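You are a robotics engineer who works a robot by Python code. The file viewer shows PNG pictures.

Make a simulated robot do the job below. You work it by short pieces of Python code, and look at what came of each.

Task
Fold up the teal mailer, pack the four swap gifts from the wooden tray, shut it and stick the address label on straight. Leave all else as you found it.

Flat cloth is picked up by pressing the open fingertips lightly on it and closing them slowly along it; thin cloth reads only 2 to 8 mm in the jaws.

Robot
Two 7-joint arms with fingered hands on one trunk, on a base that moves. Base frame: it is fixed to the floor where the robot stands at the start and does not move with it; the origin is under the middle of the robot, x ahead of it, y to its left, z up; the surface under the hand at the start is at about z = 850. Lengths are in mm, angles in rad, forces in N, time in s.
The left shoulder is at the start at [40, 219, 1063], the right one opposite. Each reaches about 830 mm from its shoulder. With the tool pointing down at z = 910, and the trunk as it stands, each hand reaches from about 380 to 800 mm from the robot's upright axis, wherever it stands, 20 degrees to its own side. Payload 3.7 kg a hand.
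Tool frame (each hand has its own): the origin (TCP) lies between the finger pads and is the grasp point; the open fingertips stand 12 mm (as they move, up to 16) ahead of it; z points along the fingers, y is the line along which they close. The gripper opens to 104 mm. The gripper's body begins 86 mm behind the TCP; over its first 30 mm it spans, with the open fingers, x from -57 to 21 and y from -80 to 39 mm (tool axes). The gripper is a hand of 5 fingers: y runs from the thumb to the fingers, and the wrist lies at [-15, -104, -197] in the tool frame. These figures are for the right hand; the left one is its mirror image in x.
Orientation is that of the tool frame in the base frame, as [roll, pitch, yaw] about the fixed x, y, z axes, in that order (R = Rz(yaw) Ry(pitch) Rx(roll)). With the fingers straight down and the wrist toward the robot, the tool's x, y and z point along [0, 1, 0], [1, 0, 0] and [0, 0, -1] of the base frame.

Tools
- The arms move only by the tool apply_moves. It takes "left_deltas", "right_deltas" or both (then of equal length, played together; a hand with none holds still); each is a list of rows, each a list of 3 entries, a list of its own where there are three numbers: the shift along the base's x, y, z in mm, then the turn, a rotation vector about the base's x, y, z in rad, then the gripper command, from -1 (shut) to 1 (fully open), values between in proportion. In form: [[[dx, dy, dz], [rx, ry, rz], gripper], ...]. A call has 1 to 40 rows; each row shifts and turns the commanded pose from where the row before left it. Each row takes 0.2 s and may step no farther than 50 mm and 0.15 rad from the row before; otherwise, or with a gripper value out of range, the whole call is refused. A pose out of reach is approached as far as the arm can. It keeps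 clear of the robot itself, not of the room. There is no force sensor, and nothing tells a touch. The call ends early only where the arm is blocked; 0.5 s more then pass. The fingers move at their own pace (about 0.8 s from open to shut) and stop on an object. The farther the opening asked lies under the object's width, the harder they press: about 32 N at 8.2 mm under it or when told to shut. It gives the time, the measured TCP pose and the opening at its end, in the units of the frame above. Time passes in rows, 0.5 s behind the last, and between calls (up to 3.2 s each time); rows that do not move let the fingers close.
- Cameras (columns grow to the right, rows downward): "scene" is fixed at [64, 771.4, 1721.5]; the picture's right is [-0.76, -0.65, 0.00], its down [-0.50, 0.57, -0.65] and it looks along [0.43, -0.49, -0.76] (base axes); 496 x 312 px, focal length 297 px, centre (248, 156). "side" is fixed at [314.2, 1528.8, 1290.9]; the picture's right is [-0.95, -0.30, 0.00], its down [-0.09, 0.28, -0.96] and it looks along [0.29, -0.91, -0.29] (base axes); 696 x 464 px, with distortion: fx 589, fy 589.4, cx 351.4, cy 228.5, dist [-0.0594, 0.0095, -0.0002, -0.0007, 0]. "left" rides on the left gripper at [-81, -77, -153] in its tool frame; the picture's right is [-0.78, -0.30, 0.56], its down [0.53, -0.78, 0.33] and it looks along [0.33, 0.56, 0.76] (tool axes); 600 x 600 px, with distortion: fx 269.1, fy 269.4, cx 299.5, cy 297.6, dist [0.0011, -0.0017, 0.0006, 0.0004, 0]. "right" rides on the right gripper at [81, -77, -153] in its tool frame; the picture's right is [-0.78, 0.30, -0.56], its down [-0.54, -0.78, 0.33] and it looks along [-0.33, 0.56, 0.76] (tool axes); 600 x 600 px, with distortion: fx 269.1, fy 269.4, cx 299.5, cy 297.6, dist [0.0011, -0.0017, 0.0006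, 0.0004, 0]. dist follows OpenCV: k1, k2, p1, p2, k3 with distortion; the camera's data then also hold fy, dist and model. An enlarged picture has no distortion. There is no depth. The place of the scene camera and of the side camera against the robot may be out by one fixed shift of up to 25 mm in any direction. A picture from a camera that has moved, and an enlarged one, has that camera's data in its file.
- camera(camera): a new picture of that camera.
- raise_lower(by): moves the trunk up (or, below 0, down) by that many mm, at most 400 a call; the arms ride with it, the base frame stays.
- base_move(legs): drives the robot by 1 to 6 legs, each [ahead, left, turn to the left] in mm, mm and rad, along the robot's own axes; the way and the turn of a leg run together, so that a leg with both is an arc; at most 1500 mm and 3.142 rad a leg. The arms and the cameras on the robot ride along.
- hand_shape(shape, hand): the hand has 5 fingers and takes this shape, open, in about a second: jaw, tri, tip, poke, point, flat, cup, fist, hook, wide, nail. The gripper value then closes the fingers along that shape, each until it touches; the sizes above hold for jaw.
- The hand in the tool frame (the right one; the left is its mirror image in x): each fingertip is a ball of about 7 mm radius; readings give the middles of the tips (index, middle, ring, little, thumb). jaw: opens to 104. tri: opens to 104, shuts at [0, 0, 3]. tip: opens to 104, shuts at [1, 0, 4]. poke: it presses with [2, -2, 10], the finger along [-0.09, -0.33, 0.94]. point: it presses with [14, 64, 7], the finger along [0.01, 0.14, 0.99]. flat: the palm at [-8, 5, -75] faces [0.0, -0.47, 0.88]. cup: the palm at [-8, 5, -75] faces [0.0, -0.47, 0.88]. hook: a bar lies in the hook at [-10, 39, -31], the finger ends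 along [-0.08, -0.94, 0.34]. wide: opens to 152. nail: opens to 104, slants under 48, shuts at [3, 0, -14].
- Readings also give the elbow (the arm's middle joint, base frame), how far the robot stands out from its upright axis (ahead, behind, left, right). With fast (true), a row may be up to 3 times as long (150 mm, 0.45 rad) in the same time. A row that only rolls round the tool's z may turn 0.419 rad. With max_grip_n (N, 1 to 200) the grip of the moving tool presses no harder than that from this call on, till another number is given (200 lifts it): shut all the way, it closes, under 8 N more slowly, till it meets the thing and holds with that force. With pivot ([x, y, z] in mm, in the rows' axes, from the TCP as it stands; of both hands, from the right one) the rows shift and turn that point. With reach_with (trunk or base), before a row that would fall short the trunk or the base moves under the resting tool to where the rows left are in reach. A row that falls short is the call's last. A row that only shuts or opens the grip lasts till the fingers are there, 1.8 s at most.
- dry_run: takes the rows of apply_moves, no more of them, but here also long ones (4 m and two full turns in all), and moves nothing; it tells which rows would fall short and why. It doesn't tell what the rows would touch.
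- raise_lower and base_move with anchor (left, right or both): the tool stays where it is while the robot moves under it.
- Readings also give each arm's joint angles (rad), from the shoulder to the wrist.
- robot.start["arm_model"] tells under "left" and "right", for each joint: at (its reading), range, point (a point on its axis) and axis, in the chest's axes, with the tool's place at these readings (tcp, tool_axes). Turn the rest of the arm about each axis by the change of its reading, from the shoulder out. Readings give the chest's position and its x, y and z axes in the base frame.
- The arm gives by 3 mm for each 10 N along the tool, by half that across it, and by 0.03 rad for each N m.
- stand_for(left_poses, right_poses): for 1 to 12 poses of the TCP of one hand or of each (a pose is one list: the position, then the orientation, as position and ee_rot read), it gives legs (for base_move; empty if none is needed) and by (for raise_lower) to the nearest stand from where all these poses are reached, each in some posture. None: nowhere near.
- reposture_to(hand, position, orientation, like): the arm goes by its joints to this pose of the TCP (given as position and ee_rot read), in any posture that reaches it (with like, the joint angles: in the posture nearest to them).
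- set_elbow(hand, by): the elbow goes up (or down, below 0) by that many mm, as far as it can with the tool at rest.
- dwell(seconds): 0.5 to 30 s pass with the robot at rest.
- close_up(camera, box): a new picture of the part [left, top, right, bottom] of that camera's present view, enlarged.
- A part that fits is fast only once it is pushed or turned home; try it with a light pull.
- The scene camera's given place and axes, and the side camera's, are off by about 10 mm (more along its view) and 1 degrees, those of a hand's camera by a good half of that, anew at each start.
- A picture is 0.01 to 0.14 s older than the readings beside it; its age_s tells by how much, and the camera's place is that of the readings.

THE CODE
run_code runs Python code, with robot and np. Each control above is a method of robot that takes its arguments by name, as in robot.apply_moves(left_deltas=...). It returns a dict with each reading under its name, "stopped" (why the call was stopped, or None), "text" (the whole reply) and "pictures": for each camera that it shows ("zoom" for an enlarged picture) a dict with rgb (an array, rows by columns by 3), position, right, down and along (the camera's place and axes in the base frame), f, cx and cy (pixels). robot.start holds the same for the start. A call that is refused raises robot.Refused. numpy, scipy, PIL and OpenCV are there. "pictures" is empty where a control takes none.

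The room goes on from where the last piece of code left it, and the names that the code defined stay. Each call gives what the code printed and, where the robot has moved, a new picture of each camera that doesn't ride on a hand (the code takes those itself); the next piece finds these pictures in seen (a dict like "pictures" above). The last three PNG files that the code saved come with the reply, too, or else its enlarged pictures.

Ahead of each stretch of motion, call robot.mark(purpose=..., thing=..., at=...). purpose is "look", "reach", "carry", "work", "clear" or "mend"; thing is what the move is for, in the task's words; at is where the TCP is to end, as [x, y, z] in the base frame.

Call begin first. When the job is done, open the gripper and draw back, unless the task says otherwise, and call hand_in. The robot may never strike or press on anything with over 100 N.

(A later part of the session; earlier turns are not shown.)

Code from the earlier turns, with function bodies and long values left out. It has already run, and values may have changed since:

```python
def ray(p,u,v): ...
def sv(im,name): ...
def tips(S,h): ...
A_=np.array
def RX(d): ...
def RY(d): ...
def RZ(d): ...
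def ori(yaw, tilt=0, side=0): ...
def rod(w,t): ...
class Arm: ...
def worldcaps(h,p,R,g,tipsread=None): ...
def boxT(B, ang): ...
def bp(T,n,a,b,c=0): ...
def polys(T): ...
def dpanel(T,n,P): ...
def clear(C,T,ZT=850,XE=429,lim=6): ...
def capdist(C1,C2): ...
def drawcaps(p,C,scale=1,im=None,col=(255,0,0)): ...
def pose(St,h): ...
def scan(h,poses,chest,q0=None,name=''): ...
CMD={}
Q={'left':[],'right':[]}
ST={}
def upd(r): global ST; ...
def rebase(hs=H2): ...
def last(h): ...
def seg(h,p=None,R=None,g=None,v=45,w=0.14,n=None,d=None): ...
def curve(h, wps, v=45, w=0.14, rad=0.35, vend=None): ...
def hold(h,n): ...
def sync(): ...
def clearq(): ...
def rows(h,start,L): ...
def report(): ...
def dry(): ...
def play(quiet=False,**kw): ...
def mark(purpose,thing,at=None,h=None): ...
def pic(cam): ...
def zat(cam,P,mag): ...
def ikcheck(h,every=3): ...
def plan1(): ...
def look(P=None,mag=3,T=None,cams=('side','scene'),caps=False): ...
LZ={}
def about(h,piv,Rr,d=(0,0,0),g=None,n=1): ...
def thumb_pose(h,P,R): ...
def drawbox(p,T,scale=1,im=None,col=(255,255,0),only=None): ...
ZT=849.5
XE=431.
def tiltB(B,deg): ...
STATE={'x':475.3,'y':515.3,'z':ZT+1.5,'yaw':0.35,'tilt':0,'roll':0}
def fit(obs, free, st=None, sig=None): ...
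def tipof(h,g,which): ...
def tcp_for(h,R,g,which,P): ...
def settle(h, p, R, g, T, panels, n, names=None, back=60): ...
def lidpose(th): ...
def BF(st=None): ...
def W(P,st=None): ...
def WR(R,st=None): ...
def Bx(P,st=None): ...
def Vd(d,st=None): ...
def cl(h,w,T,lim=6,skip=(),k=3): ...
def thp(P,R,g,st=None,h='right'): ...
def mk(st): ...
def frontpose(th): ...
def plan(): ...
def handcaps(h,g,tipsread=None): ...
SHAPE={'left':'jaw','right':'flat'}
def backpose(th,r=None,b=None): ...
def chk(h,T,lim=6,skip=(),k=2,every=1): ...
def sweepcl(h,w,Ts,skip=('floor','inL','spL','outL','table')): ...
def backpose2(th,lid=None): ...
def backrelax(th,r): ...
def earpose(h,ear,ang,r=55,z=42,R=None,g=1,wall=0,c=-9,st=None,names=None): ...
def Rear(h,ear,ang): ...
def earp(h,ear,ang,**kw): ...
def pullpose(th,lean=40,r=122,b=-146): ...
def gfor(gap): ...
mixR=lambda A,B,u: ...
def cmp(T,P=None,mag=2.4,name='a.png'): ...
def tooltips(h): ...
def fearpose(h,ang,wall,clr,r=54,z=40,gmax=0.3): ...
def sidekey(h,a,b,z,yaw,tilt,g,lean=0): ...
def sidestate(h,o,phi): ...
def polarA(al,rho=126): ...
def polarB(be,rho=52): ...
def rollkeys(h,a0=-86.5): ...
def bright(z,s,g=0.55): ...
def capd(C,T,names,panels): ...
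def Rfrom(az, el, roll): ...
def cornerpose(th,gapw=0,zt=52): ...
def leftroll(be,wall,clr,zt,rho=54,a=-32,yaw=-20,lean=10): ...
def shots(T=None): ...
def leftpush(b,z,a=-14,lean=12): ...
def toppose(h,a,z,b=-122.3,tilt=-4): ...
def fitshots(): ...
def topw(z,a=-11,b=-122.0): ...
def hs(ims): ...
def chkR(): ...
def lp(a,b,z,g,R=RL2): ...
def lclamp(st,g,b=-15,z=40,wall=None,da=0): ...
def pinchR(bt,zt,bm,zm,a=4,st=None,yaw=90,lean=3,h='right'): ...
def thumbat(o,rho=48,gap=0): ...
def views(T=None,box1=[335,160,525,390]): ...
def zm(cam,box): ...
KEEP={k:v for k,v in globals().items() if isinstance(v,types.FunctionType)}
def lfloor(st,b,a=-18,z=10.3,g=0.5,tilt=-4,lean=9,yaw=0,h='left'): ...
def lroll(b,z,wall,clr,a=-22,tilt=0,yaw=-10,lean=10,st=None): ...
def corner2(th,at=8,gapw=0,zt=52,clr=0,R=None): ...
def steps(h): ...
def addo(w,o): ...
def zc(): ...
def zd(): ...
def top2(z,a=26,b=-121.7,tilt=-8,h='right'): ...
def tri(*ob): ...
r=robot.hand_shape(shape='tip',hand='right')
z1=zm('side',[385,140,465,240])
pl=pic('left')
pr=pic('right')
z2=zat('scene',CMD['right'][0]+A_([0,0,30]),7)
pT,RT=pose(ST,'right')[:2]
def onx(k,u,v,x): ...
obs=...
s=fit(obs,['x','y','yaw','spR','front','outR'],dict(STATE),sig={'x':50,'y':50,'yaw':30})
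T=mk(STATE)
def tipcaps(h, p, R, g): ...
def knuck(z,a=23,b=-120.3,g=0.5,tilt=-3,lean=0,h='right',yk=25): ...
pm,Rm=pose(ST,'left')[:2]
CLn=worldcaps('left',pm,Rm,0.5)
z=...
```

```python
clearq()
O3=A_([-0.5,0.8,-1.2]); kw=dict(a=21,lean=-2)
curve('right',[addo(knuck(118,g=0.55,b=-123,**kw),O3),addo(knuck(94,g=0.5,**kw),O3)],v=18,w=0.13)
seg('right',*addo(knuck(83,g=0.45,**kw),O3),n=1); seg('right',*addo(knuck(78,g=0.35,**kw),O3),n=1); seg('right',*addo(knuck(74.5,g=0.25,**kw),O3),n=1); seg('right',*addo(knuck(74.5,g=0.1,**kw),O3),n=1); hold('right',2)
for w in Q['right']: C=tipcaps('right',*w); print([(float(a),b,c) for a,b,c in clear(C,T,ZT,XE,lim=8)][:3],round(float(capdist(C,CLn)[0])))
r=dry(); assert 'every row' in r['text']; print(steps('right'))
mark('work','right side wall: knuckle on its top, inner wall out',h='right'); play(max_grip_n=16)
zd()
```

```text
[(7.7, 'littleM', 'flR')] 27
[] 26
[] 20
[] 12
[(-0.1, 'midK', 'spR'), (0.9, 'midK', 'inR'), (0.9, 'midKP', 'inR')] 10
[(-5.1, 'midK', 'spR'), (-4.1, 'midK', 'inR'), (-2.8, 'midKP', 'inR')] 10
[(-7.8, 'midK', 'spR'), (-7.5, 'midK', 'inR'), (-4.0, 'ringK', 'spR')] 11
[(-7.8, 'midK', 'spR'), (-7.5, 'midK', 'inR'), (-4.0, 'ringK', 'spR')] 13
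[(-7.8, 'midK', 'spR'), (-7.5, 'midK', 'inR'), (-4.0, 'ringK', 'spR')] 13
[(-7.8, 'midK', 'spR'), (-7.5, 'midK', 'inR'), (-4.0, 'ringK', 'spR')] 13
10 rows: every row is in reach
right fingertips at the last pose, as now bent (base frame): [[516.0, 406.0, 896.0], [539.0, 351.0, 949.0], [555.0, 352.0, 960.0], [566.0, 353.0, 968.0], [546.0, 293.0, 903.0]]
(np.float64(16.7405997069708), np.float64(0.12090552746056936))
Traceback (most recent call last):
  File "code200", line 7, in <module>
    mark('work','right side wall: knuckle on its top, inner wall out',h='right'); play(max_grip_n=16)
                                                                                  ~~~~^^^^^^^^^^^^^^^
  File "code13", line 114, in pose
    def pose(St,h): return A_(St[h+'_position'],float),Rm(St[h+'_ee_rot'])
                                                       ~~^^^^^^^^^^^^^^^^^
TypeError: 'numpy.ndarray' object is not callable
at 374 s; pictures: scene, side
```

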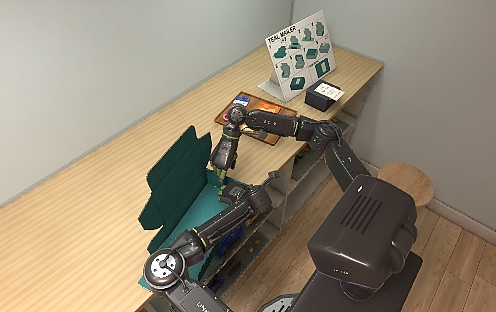

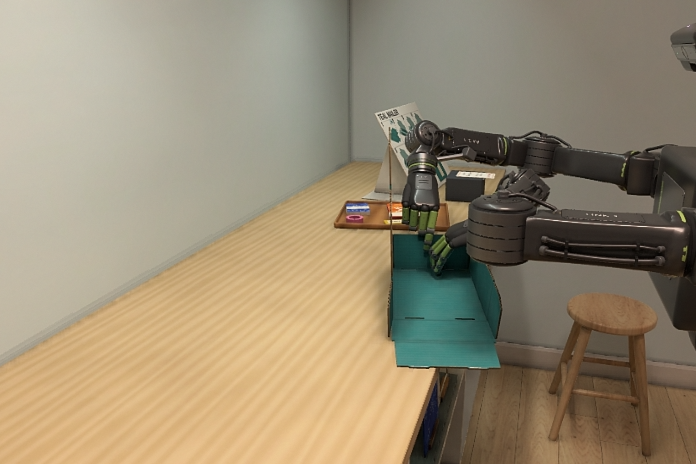

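```python
def restore():
    for k,v in KEEP.items():
        if not callable(globals().get(k)): globals()[k]=v; print('restored',k)
restore()
print(len(Q['right']),CMD['right'][0],CMD['right'][2],ST['right_position'],ST['time_s'],ST['right_gripper_width'],ST['stopped'])
print(addo(knuck(74.5,g=0.1,**kw),O3)[0])
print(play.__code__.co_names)
zd()
```

```text
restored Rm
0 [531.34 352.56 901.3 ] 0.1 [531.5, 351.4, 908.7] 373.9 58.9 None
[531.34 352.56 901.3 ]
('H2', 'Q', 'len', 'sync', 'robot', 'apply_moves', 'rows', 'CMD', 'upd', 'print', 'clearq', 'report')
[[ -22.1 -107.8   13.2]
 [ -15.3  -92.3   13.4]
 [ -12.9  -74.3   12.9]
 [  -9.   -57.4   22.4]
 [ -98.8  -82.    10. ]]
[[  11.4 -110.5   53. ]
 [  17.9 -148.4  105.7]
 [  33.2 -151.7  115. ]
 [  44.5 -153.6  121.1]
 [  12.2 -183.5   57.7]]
at 374 s; pictures: a.png, b.png
```

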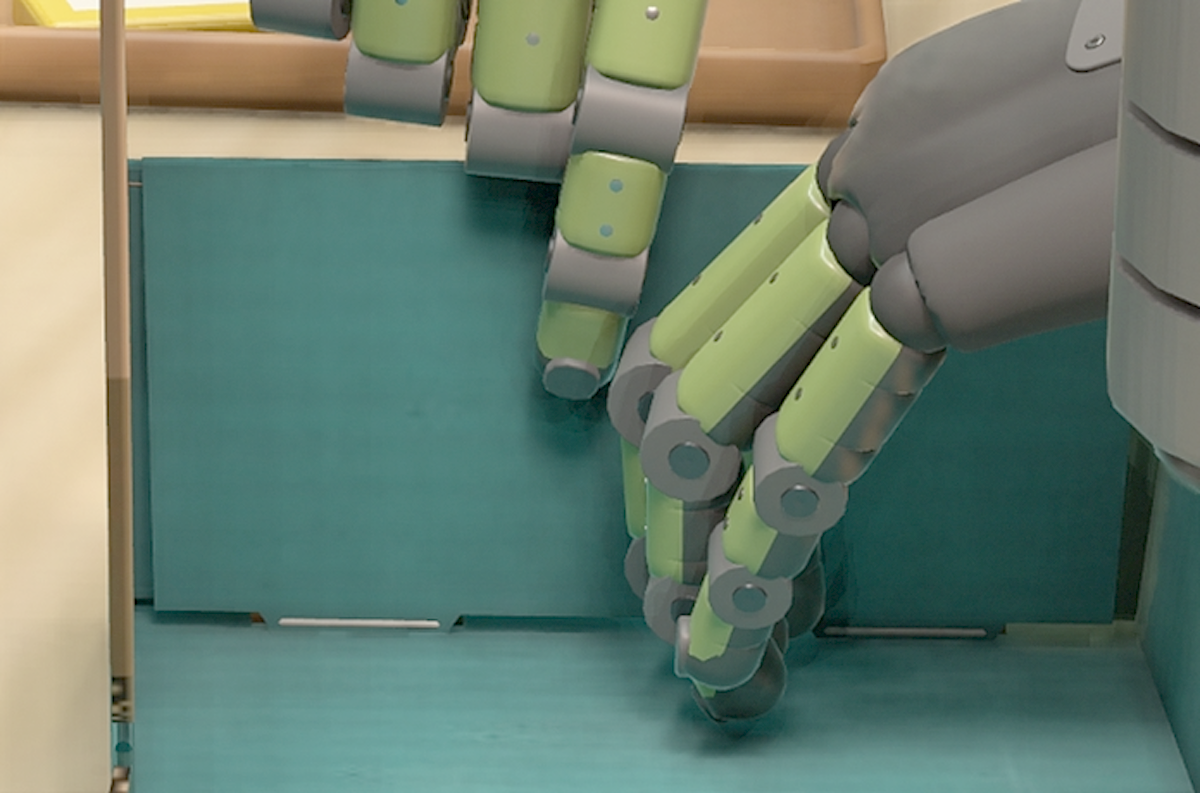

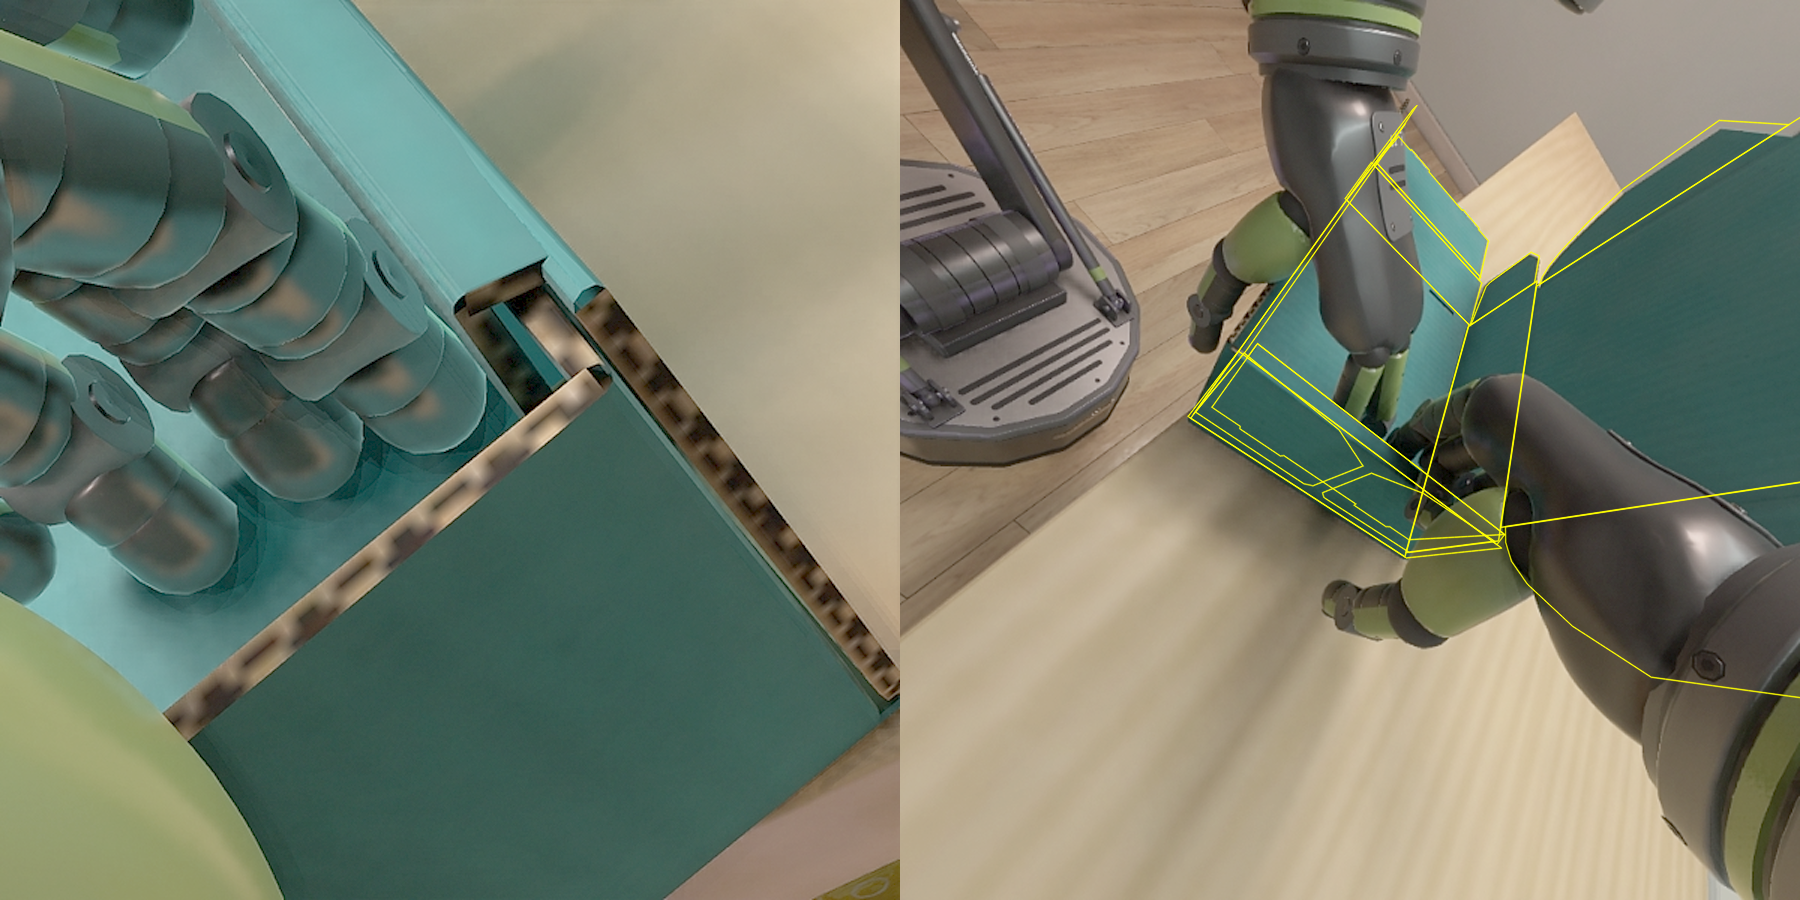

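```python
clearq()
p,R,g=last('right'); seg('right',p,R,-0.05,n=1); seg('right',p,R,-0.2,n=1); hold('right',2)
mark('work','inner wall on the right: press out into the slots',h='right'); play(max_grip_n=32)
zd()
```

```text
l at [444.1 385.9 863.9] off [-0.6 -3.5  8.9] [ 0.1 -1.6 -0.4] w 77.0 q [ 1.57  0.07 -1.6   1.81  0.84 -1.52  1.82] elb [357.4, 725.4, 1059.8]
r at [530.  351.1 908.1] off [-1.3 -1.5  6.8] [ 0.6 -0.3  0.1] w 43.8 q [ 1.55  0.64 -1.36  1.24 -1.1   1.5   1.94] elb [314.5, 114.7, 1055.7]
t 376.0 stopped None chest [2.0, 502.8, 1057.5]
[[ -21.7 -109.4   14.4]
 [ -17.3  -93.    10.9]
 [ -12.6  -77.4   12.7]
 [  -7.8  -60.    23.7]
 [-110.   -80.5    8.7]]
[[  10.  -117.4   53.8]
 [  16.7 -148.1  106.5]
 [  32.5 -151.9  114.6]
 [  43.  -152.3  122.9]
 [  10.3 -175.9   56.8]]
at 376 s; pictures: scene, side, a.png, b.png
```

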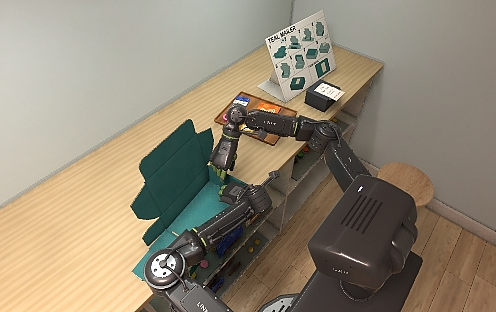

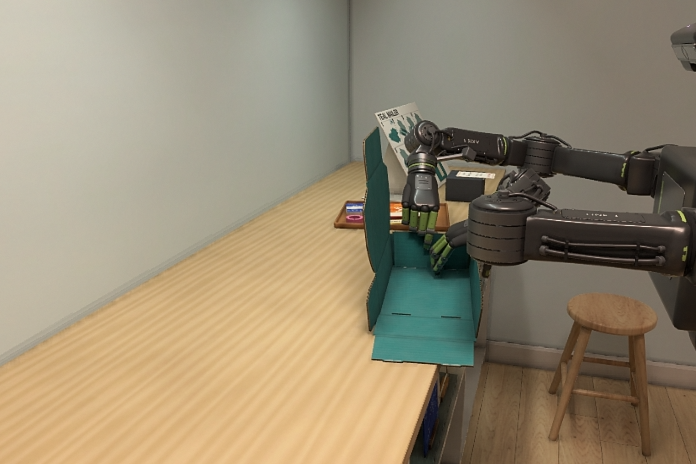

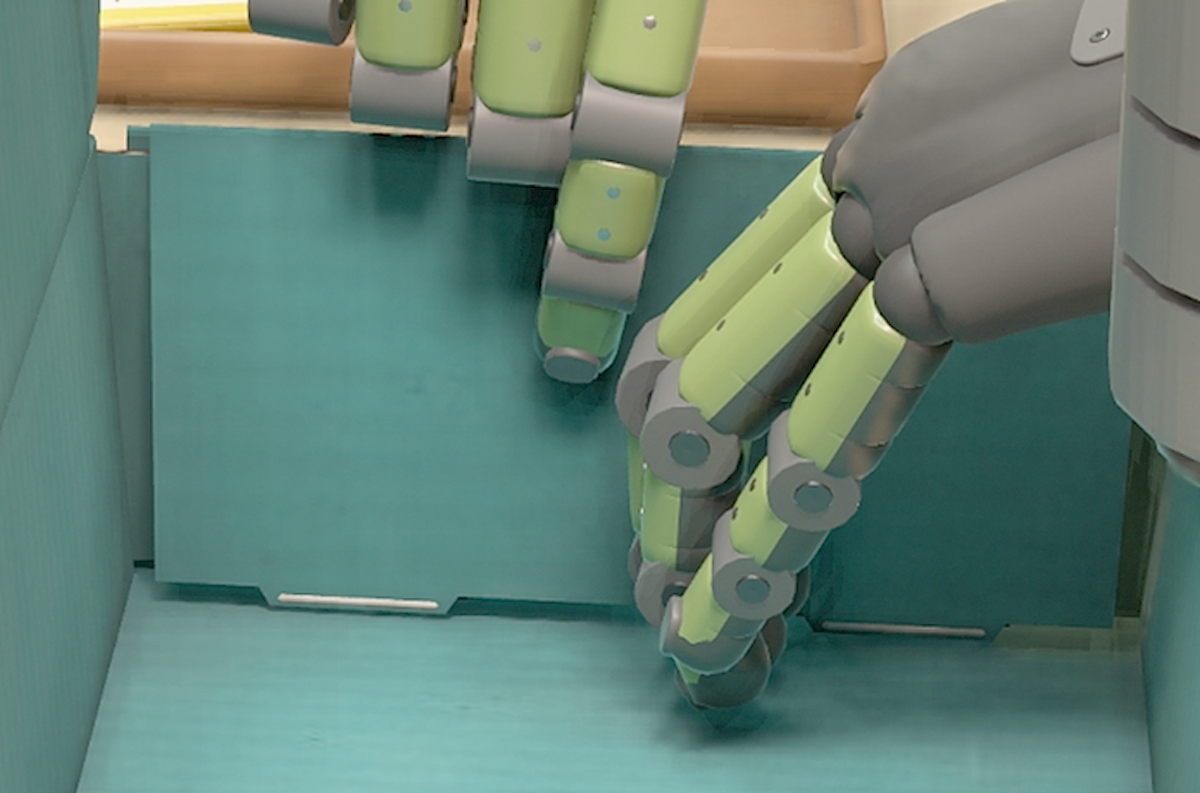

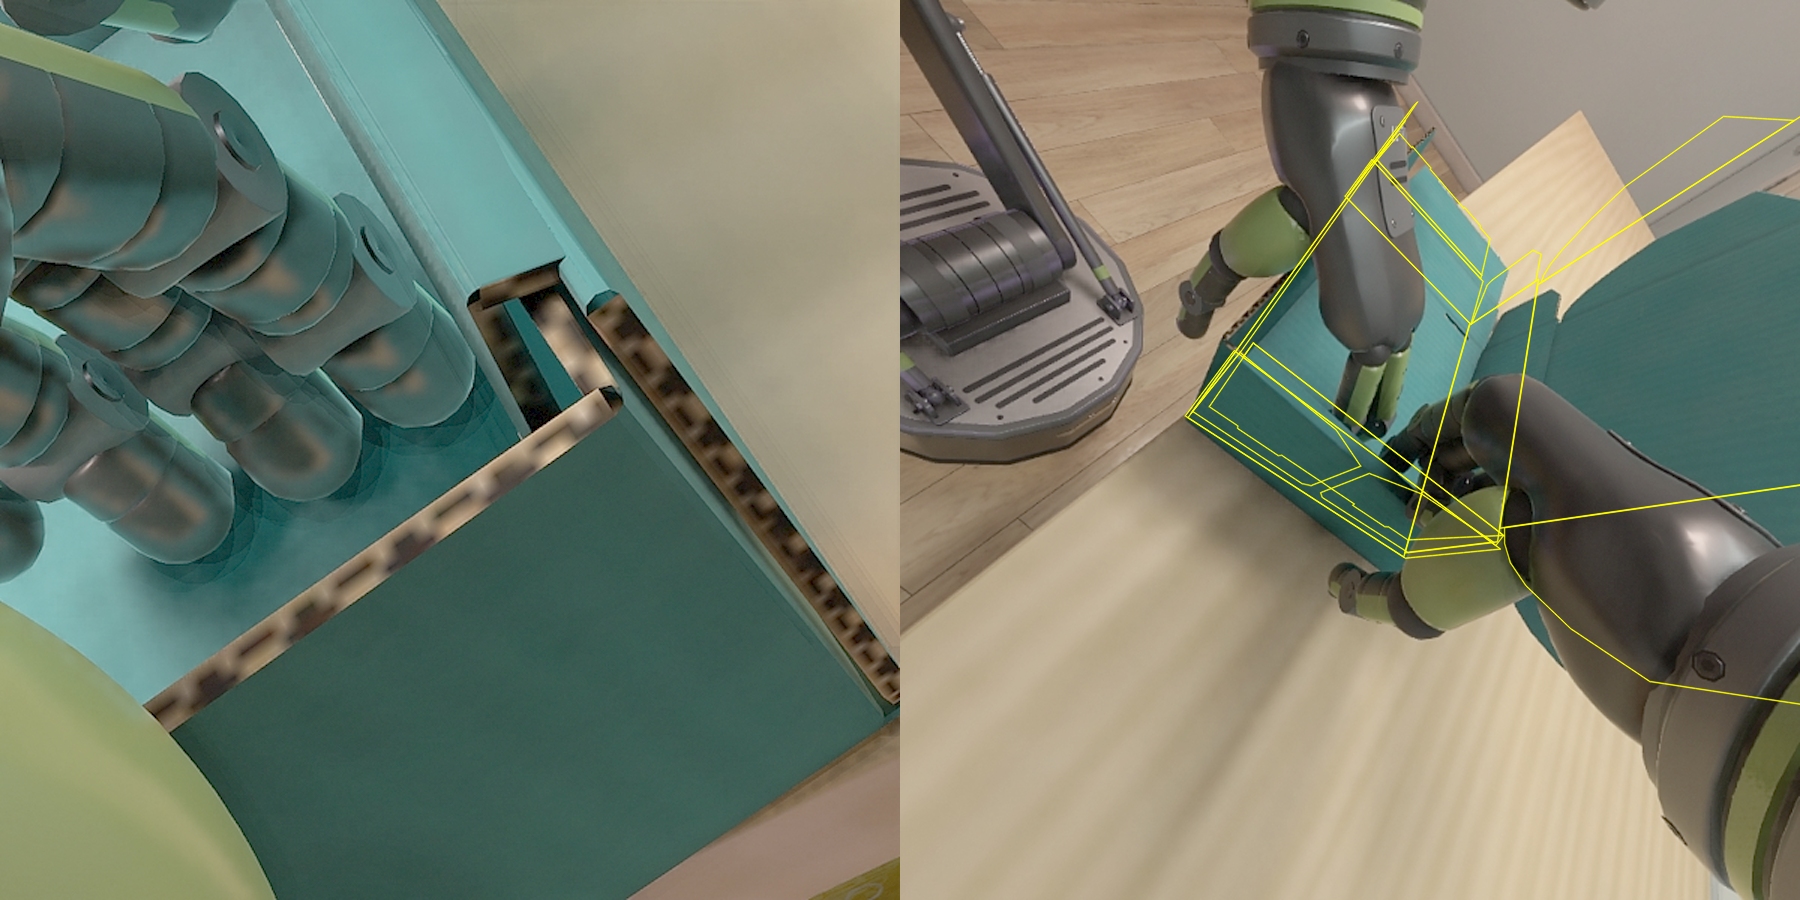

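```python
z=zm('side',[350,300,520,390]); LZ['z4']=(z,1.3); sv(bright(z,1.3,0.7),'c.png')
pl=pic('left'); LZ['l']=(pl,1.5); sv(bright(pl,1.5,0.7),'d.png')
```

```text
at 376 s; pictures: c.png, d.png
```

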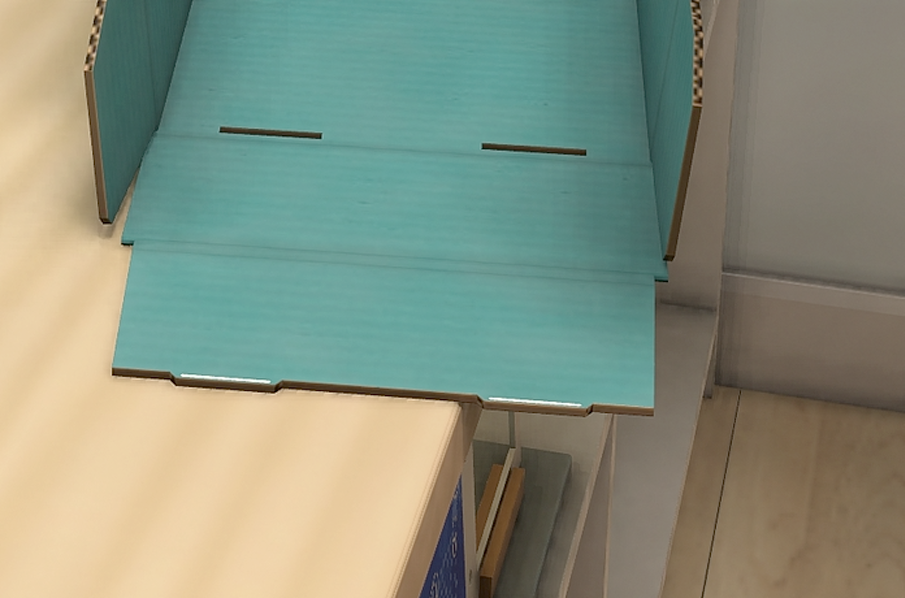

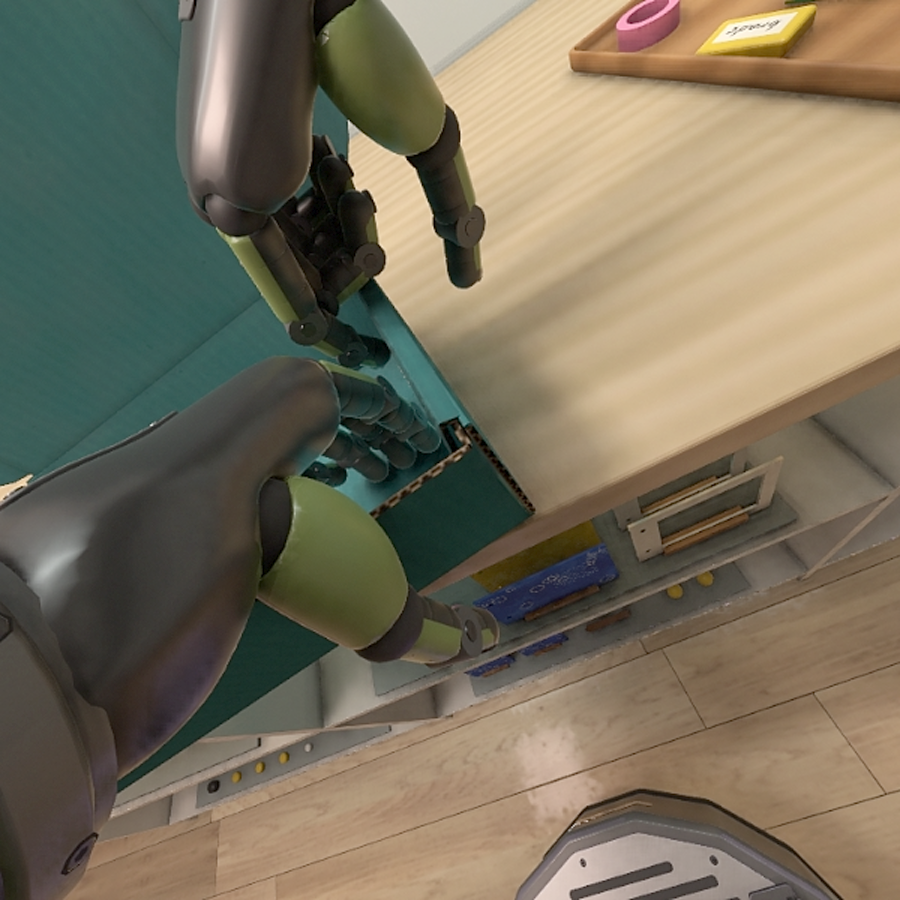

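```python
obs=[('z4',112,368,'inL',76,280.6),('z4',654,409,'inL',-76,280.6),('z4',220,129.5,'floor',60,119.2),('z4',322,135.5,'floor',26.5,119.2),('z4',482,146,'floor',-26.5,119.2),('z4',586,152.5,'floor',-60,119.2),
 ('z4',105,221,'beL',89,200,0),('z4',89,70,'beL',138.5,200,0),('z4',668,259,'feL',-89,200,0),('z4',697,107,'feL',-138.5,200,0),
 ('z5',133,568,'floor',79.9,-121.1),('z5',156,581,'inR',76,-280.6,-1.5),('z5',269,605,'inR',57,-283.7,-1.5),('z5',446,614,'inR',29,-283.7,-1.5),('z5',1113,625,'inR',-76,-280.6,-1.5),('z5',151,128,'inR',79,-207.6,-1.5),
 ('z8',603,311,'outR',-83,-200.8,0),('z8',480,298,'spR',-79,-207.6,0),('z8',560,274,'spR',-79,-200.8,0),('z8',609,397,'front',-156.4,-122.6,0),('l',532,513,'outR',-83,-125.7,0)]
s=fit(obs,['x','y','yaw','spR','inR','front','outR','back'],dict(STATE,yaw=8,spR=68,inR=106,front=84,back=84),sig={'x':50,'y':50,'yaw':30})
STATE.update(s); T=mk(STATE)
print(Bx(tips(ST,'left')).round(1)); print(Bx(tips(ST,'right')).round(1)); print(tooltips('right'))
for n,a,b in [('outR',0,-200.8),('spR',0,-207.6),('inR',0,-280.6),('inR',0,-283.7),('feR',-151,-175),('beR',151,-175)]: print(n,Bx(bp(T,n,a,b)).round(1))
pT,RT=pose(ST,'right')[:2]; print('ridge in tool',((bp(T,'spR',20,-207.6,-1.5)-pT)@RT).round(1), 'DIP',onx('l',370,259,-2))
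```

```text
refused: the note needs four words or more: say what the last pictures show and what you do
```

```python
obs=[('z4',112,368,'inL',76,280.6),('z4',654,409,'inL',-76,280.6),('z4',220,129.5,'floor',60,119.2),('z4',322,135.5,'floor',26.5,119.2),('z4',482,146,'floor',-26.5,119.2),('z4',586,152.5,'floor',-60,119.2),
 ('z4',105,221,'beL',89,200,0),('z4',89,70,'beL',138.5,200,0),('z4',668,259,'feL',-89,200,0),('z4',697,107,'feL',-138.5,200,0),
 ('z5',133,568,'floor',79.9,-121.1),('z5',156,581,'inR',76,-280.6,-1.5),('z5',269,605,'inR',57,-283.7,-1.5),('z5',446,614,'inR',29,-283.7,-1.5),('z5',1113,625,'inR',-76,-280.6,-1.5),('z5',151,128,'inR',79,-207.6,-1.5),
 ('z8',603,311,'outR',-83,-200.8,0),('z8',480,298,'spR',-79,-207.6,0),('z8',560,274,'spR',-79,-200.8,0),('z8',609,397,'front',-156.4,-122.6,0),('l',532,513,'outR',-83,-125.7,0)]
s=fit(obs,['x','y','yaw','spR','inR','front','outR','back'],dict(STATE,yaw=8,spR=68,inR=106,front=84,back=84),sig={'x':50,'y':50,'yaw':30})
STATE.update(s); T=mk(STATE)
print(Bx(tips(ST,'left')).round(1)); print(Bx(tips(ST,'right')).round(1)); print(tooltips('right'))
for n,a,b in [('outR',0,-200.8),('spR',0,-207.6),('inR',0,-280.6),('inR',0,-283.7),('feR',-151,-175),('beR',151,-175)]: print(n,Bx(bp(T,n,a,b)).round(1))
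pT,RT=pose(ST,'right')[:2]; print('ridge in tool',((bp(T,'spR',20,-207.6,-1.5)-pT)@RT).round(1), 'DIP',onx('l',370,259,-2))
```

```text
{'x': 497.0, 'y': 483.4, 'yaw': 8.6, 'spR': 61.8, 'inR': 108.5, 'front': 83.9, 'outR': 90.2, 'back': 84.4} res [0.2 0.3 0.2 0.4 0.2 0.2 0.7 0.6 1.  0.3 1.2 0.6 0.2 0.2 0.4 0.6 0.5 0.4 0.7 0.4 1.4]
[[ -22.3 -102.    14.4]
 [ -19.5  -85.1   10.9]
 [ -16.4  -69.2   12.7]
 [ -13.4  -51.4   23.7]
 [-113.1  -82.1    8.7]]
[[  10.  -106.7   53.8]
 [  19.9 -136.5  106.5]
 [  36.  -138.7  114.6]
 [  46.4 -138.1  122.9]
 [  16.3 -164.9   56.8]]
[[-0.0, 29.0, 4.0], [-9.0, -3.0, -47.0], [-25.0, -8.0, -55.0], [-36.0, -9.0, -62.0], [-0.0, -29.0, 3.0]]
outR [  -0.  -125.4   76.6]
spR [   0.  -119.4   79.8]
inR [   0.  -107.4    7.8]
inR [  -0.  -106.9    4.7]
feR [ -36.7 -122.6   76.3]
beR [  36.1 -122.6   75.9]
ridge in tool [ -9.7  13.9 -22.8] DIP [ -2.    3.2 -31.2]
at 376 s; pictures: none, as the robot has not moved
```

```python
clearq()
O3=A_([1.0,1.5,-1.0])
def pinchK(z,a=14,bc=-122.0,g=-1,tilt=6,lean=-2,h='right'):
    # z: height of the knuckle's back over the ridge; the pinch centre lies on the wall's middle
    s=1 if h=='right' else -1; R=WR(ori(s*90,tilt,s*lean)); pc=W([a,s*bc,0]); p=pc-R@A_([0,0,3.5])
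    k=p+R@A_([-10*s,5,-23.3]); p[2]+=ZT+z-k[2]; return p,R,g
p0,R0_,g0=last('right'); w1=addo(pinchK(78,g=-0.62,bc=-121.3),O3)
for u in (0.33,0.67,1.0): seg('right',p0+(w1[0]-p0)*u,mixR(R0_,w1[1],u),g0+(w1[2]-g0)*u,n=1)
seg('right',w1[0],w1[1],-1,n=1); hold('right',2)
pm_,Rm_=pose(ST,'left')[:2]; CLn=worldcaps('left',pm_,Rm_,0.5)
for w in Q['right']: C=tipcaps('right',*w); print(w[0].round(1),[(float(a),b,c) for a,b,c in clear(C,T,ZT,XE,lim=8)][:4],round(float(capdist(C,CLn)[0])))
r=dry(); assert 'every row' in r['text']; print(steps('right'))
mark('work','right side wall: pinch the inner wall against the ears',h='right'); play(max_grip_n=20)
zd()
```

```text
[530.9 357.2 901.7] [(-6.0, 'midK', 'spR'), (-4.9, 'midK', 'inR'), (-2.5, 'midKD', 'spR'), (-1.4, 'midK', 'outR')] 19
[530.4 362.1 902.1] [(-5.2, 'midK', 'spR'), (-4.1, 'midK', 'inR'), (-3.4, 'midKD', 'spR'), (-2.2, 'midKD', 'inR')] 20
[529.9 366.7 902.5] [(-5.0, 'midK', 'spR'), (-4.4, 'midKD', 'spR'), (-3.7, 'midK', 'inR'), (-3.1, 'midKD', 'inR')] 20
[529.9 366.7 902.5] [(-7.5, 'index', 'inR'), (-6.5, 'thumb', 'outR'), (-5.0, 'midK', 'spR'), (-4.4, 'midKD', 'spR')] 23
[529.9 366.7 902.5] [(-7.5, 'index', 'inR'), (-6.5, 'thumb', 'outR'), (-5.0, 'midK', 'spR'), (-4.4, 'midKD', 'spR')] 23
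[529.9 366.7 902.5] [(-7.5, 'index', 'inR'), (-6.5, 'thumb', 'outR'), (-5.0, 'midK', 'spR'), (-4.4, 'midKD', 'spR')] 23
6 rows: every row is in reach
right fingertips at the last pose, as now bent (base frame): [[526.0, 394.0, 902.0], [539.0, 357.0, 950.0], [555.0, 355.0, 958.0], [566.0, 356.0, 965.0], [534.0, 337.0, 897.0]]
(np.float64(4.857384911793539), np.float64(0.06346244182502041))
l at [446.4 385.9 864.3] off [ 1.7 -3.5  9.3] [ 0.2 -1.6 -0.4] w 76.8 q [ 1.57  0.07 -1.6   1.81  0.83 -1.52  1.82] elb [355.3, 729.8, 1057.9]
r at [529.4 363.3 906. ] off [-0.5 -3.4  3.5] [-0.1  0.5  0.3] w 17.6 q [ 1.49  0.68 -1.31  1.27 -1.03  1.41  1.99] elb [303.7, 100.1, 1042.0]
t 377.9 stopped None chest [3.8, 501.7, 1059.1]
[[ -18.7 -102.2   14.8]
 [ -17.2  -85.    11.7]
 [ -14.1  -69.5   13.1]
 [ -11.1  -51.7   24.1]
 [-110.8  -82.4    9.1]]
[[  12.1 -113.2   55.4]
 [  21.3 -131.3  114.7]
 [  37.3 -135.7  120.9]
 [  49.5 -136.8  126.3]
 [  13.4 -130.6   55.5]]
at 378 s; pictures: scene, side, a.png, b.png
```

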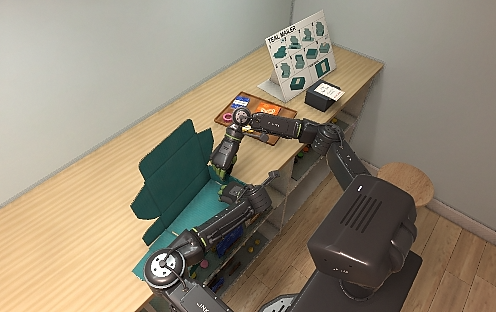

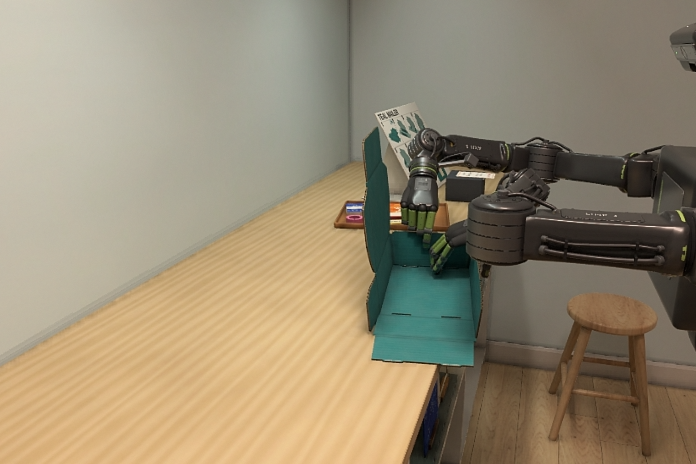

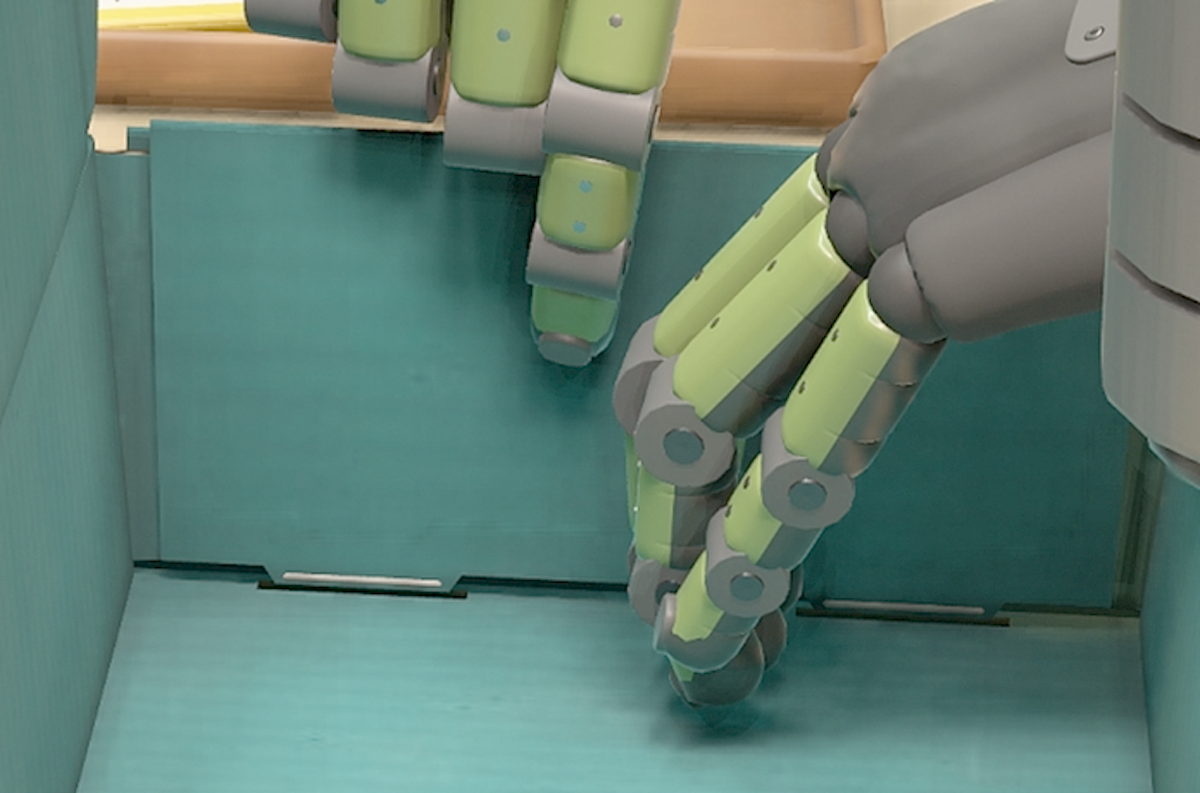

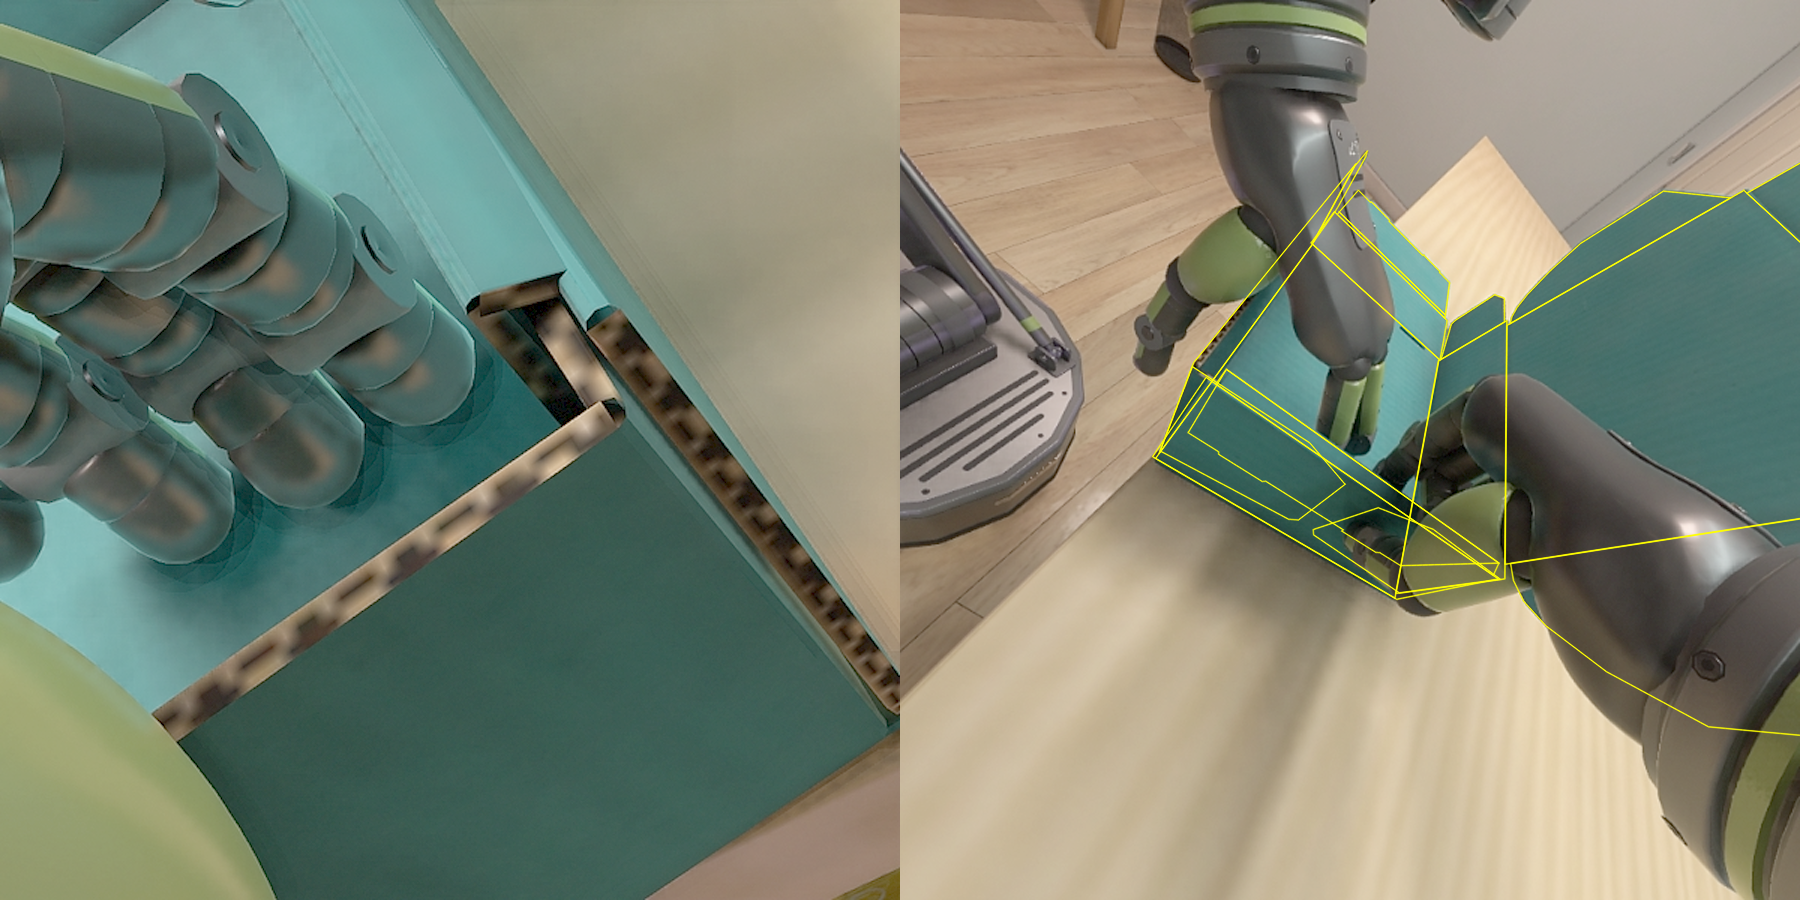

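```python
print(tooltips('right'))
zl=zm('left',[160,110,340,290]); LZ['l2']=(zl,1.6); sv(drawbox(zl,T,1.6,bright(zl,1.6,0.45),only=['spR','outR']),'a.png')
```

```text
[[2.0, 10.0, 2.0], [-9.0, -2.0, -59.0], [-25.0, -5.0, -65.0], [-37.0, -6.0, -70.0], [1.0, -7.0, 0.0]]
at 378 s; pictures: a.png
```

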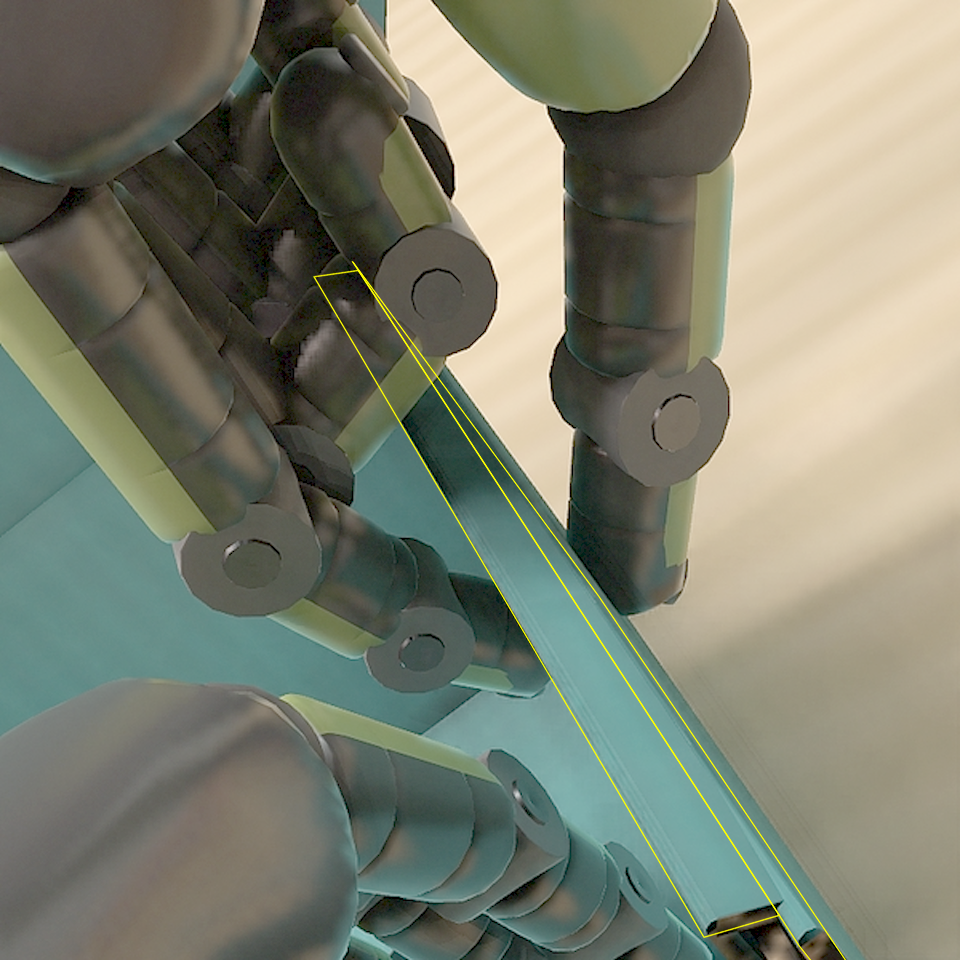

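```python
pT,RT=pose(ST,'right')[:2]
for nm,u,v,x in [('DIP',437,294,-2),('PIP',300,480,-2),('back1',440,368,-9),('back2',358,468,-9),('idxPIP',252,564,11),('idxDIP',420,650,9),('thumbIP',677,422,10)]:
    q=onx('l2',u,v,x); print(nm,q,Bx(pT+RT@q).round(1))
print(((bp(T,'spR',20,-207.6,-1.5)-pT)@RT).round(1))
```

```text
DIP [ -2.   -5.  -37.6] [  15.1 -132.5   93.4]
PIP [ -2.   20.6 -27.5] [  15.3 -106.    86. ]
back1 [ -9.   -1.3 -26.7] [  22.4 -127.7   83.1]
back2 [ -9.   14.2 -21.4] [  22.5 -111.7   79.5]
idxPIP [ 11.   29.6 -28.7] [  2.2 -97.2  87.8]
idxDIP [ 9.  19.8 -6. ] [   4.9 -104.6   64.3]
thumbIP [ 10.  -22.5 -14.9] [   3.8 -147.6   68.7]
[ -6.6   6.1 -23.9]
at 378 s; pictures: none, as the robot has not moved
```

```python
clearq()
tp=tips(ST,'right'); piv=(tp[0]+tp[4])/2
ax=Vd([1,0,0])
Rt=WR(ori(90,20,-2))@WR(ori(90,6,-2)).T
about('right',piv-(pose(ST,'right')[0]-CMD['right'][0]),Rt,d=(0,0,-1),n=2)
seg('right',d=A_([0,0,-14]),n=4); hold('right',1)
hold('left',2); seg('left',d=A_([0,0,3]),n=2); hold('left',3)
r=dry(); assert 'every row' in r['text']; print(steps('right'))
mark('work','top of the right side wall: press the tabs into their slots',h='right'); play()
zd(); print(tooltips('right'))
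```

```text
7 rows: every row is in reach
left fingertips at the last pose, as now bent (base frame): [[492.0, 382.0, 858.0], [491.0, 399.0, 855.0], [491.0, 416.0, 856.0], [492.0, 434.0, 867.0], [398.0, 388.0, 854.0]]
right fingertips at the last pose, as now bent (base frame): [[526.0, 374.0, 889.0], [540.0, 344.0, 943.0], [557.0, 341.0, 948.0], [569.0, 340.0, 953.0], [530.0, 358.0, 885.0]]
(np.float64(3.5), np.float64(0.1221730476396031))
l at [446.3 387.4 863.7] off [ 1.6 -2.   5.7] [ 0.3 -1.2 -0.3] w 77.5 q [ 1.57  0.07 -1.59  1.81  0.84 -1.52  1.81] elb [355.4, 731.7, 1057.0]
r at [528.9 362.3 901.3] off [-1.  -4.2 14.3] [ 0.6 -0.3 -0.1] w 16.4 q [ 1.35  0.72 -1.2   1.21 -0.85  1.38  1.83] elb [292.0, 90.9, 1011.5]
t 379.5 stopped None chest [1.9, 500.4, 1057.6]
[[ -18.5 -100.6   13.9]
 [ -16.3  -84.    11.9]
 [ -14.1  -67.9   12.2]
 [ -11.1  -50.1   23.3]
 [-110.7  -81.     8.8]]
[[  12.  -111.    53.9]
 [  19.7 -146.7  106.3]
 [  34.6 -151.5  112.5]
 [  47.7 -155.1  116.6]
 [  11.9 -128.1   50.9]]
[[2.0, 13.0, 3.0], [-9.0, -2.0, -58.0], [-24.0, -4.0, -65.0], [-37.0, -6.0, -70.0], [2.0, -4.0, -1.0]]
at 380 s; pictures: scene, side, a.png, b.png
```

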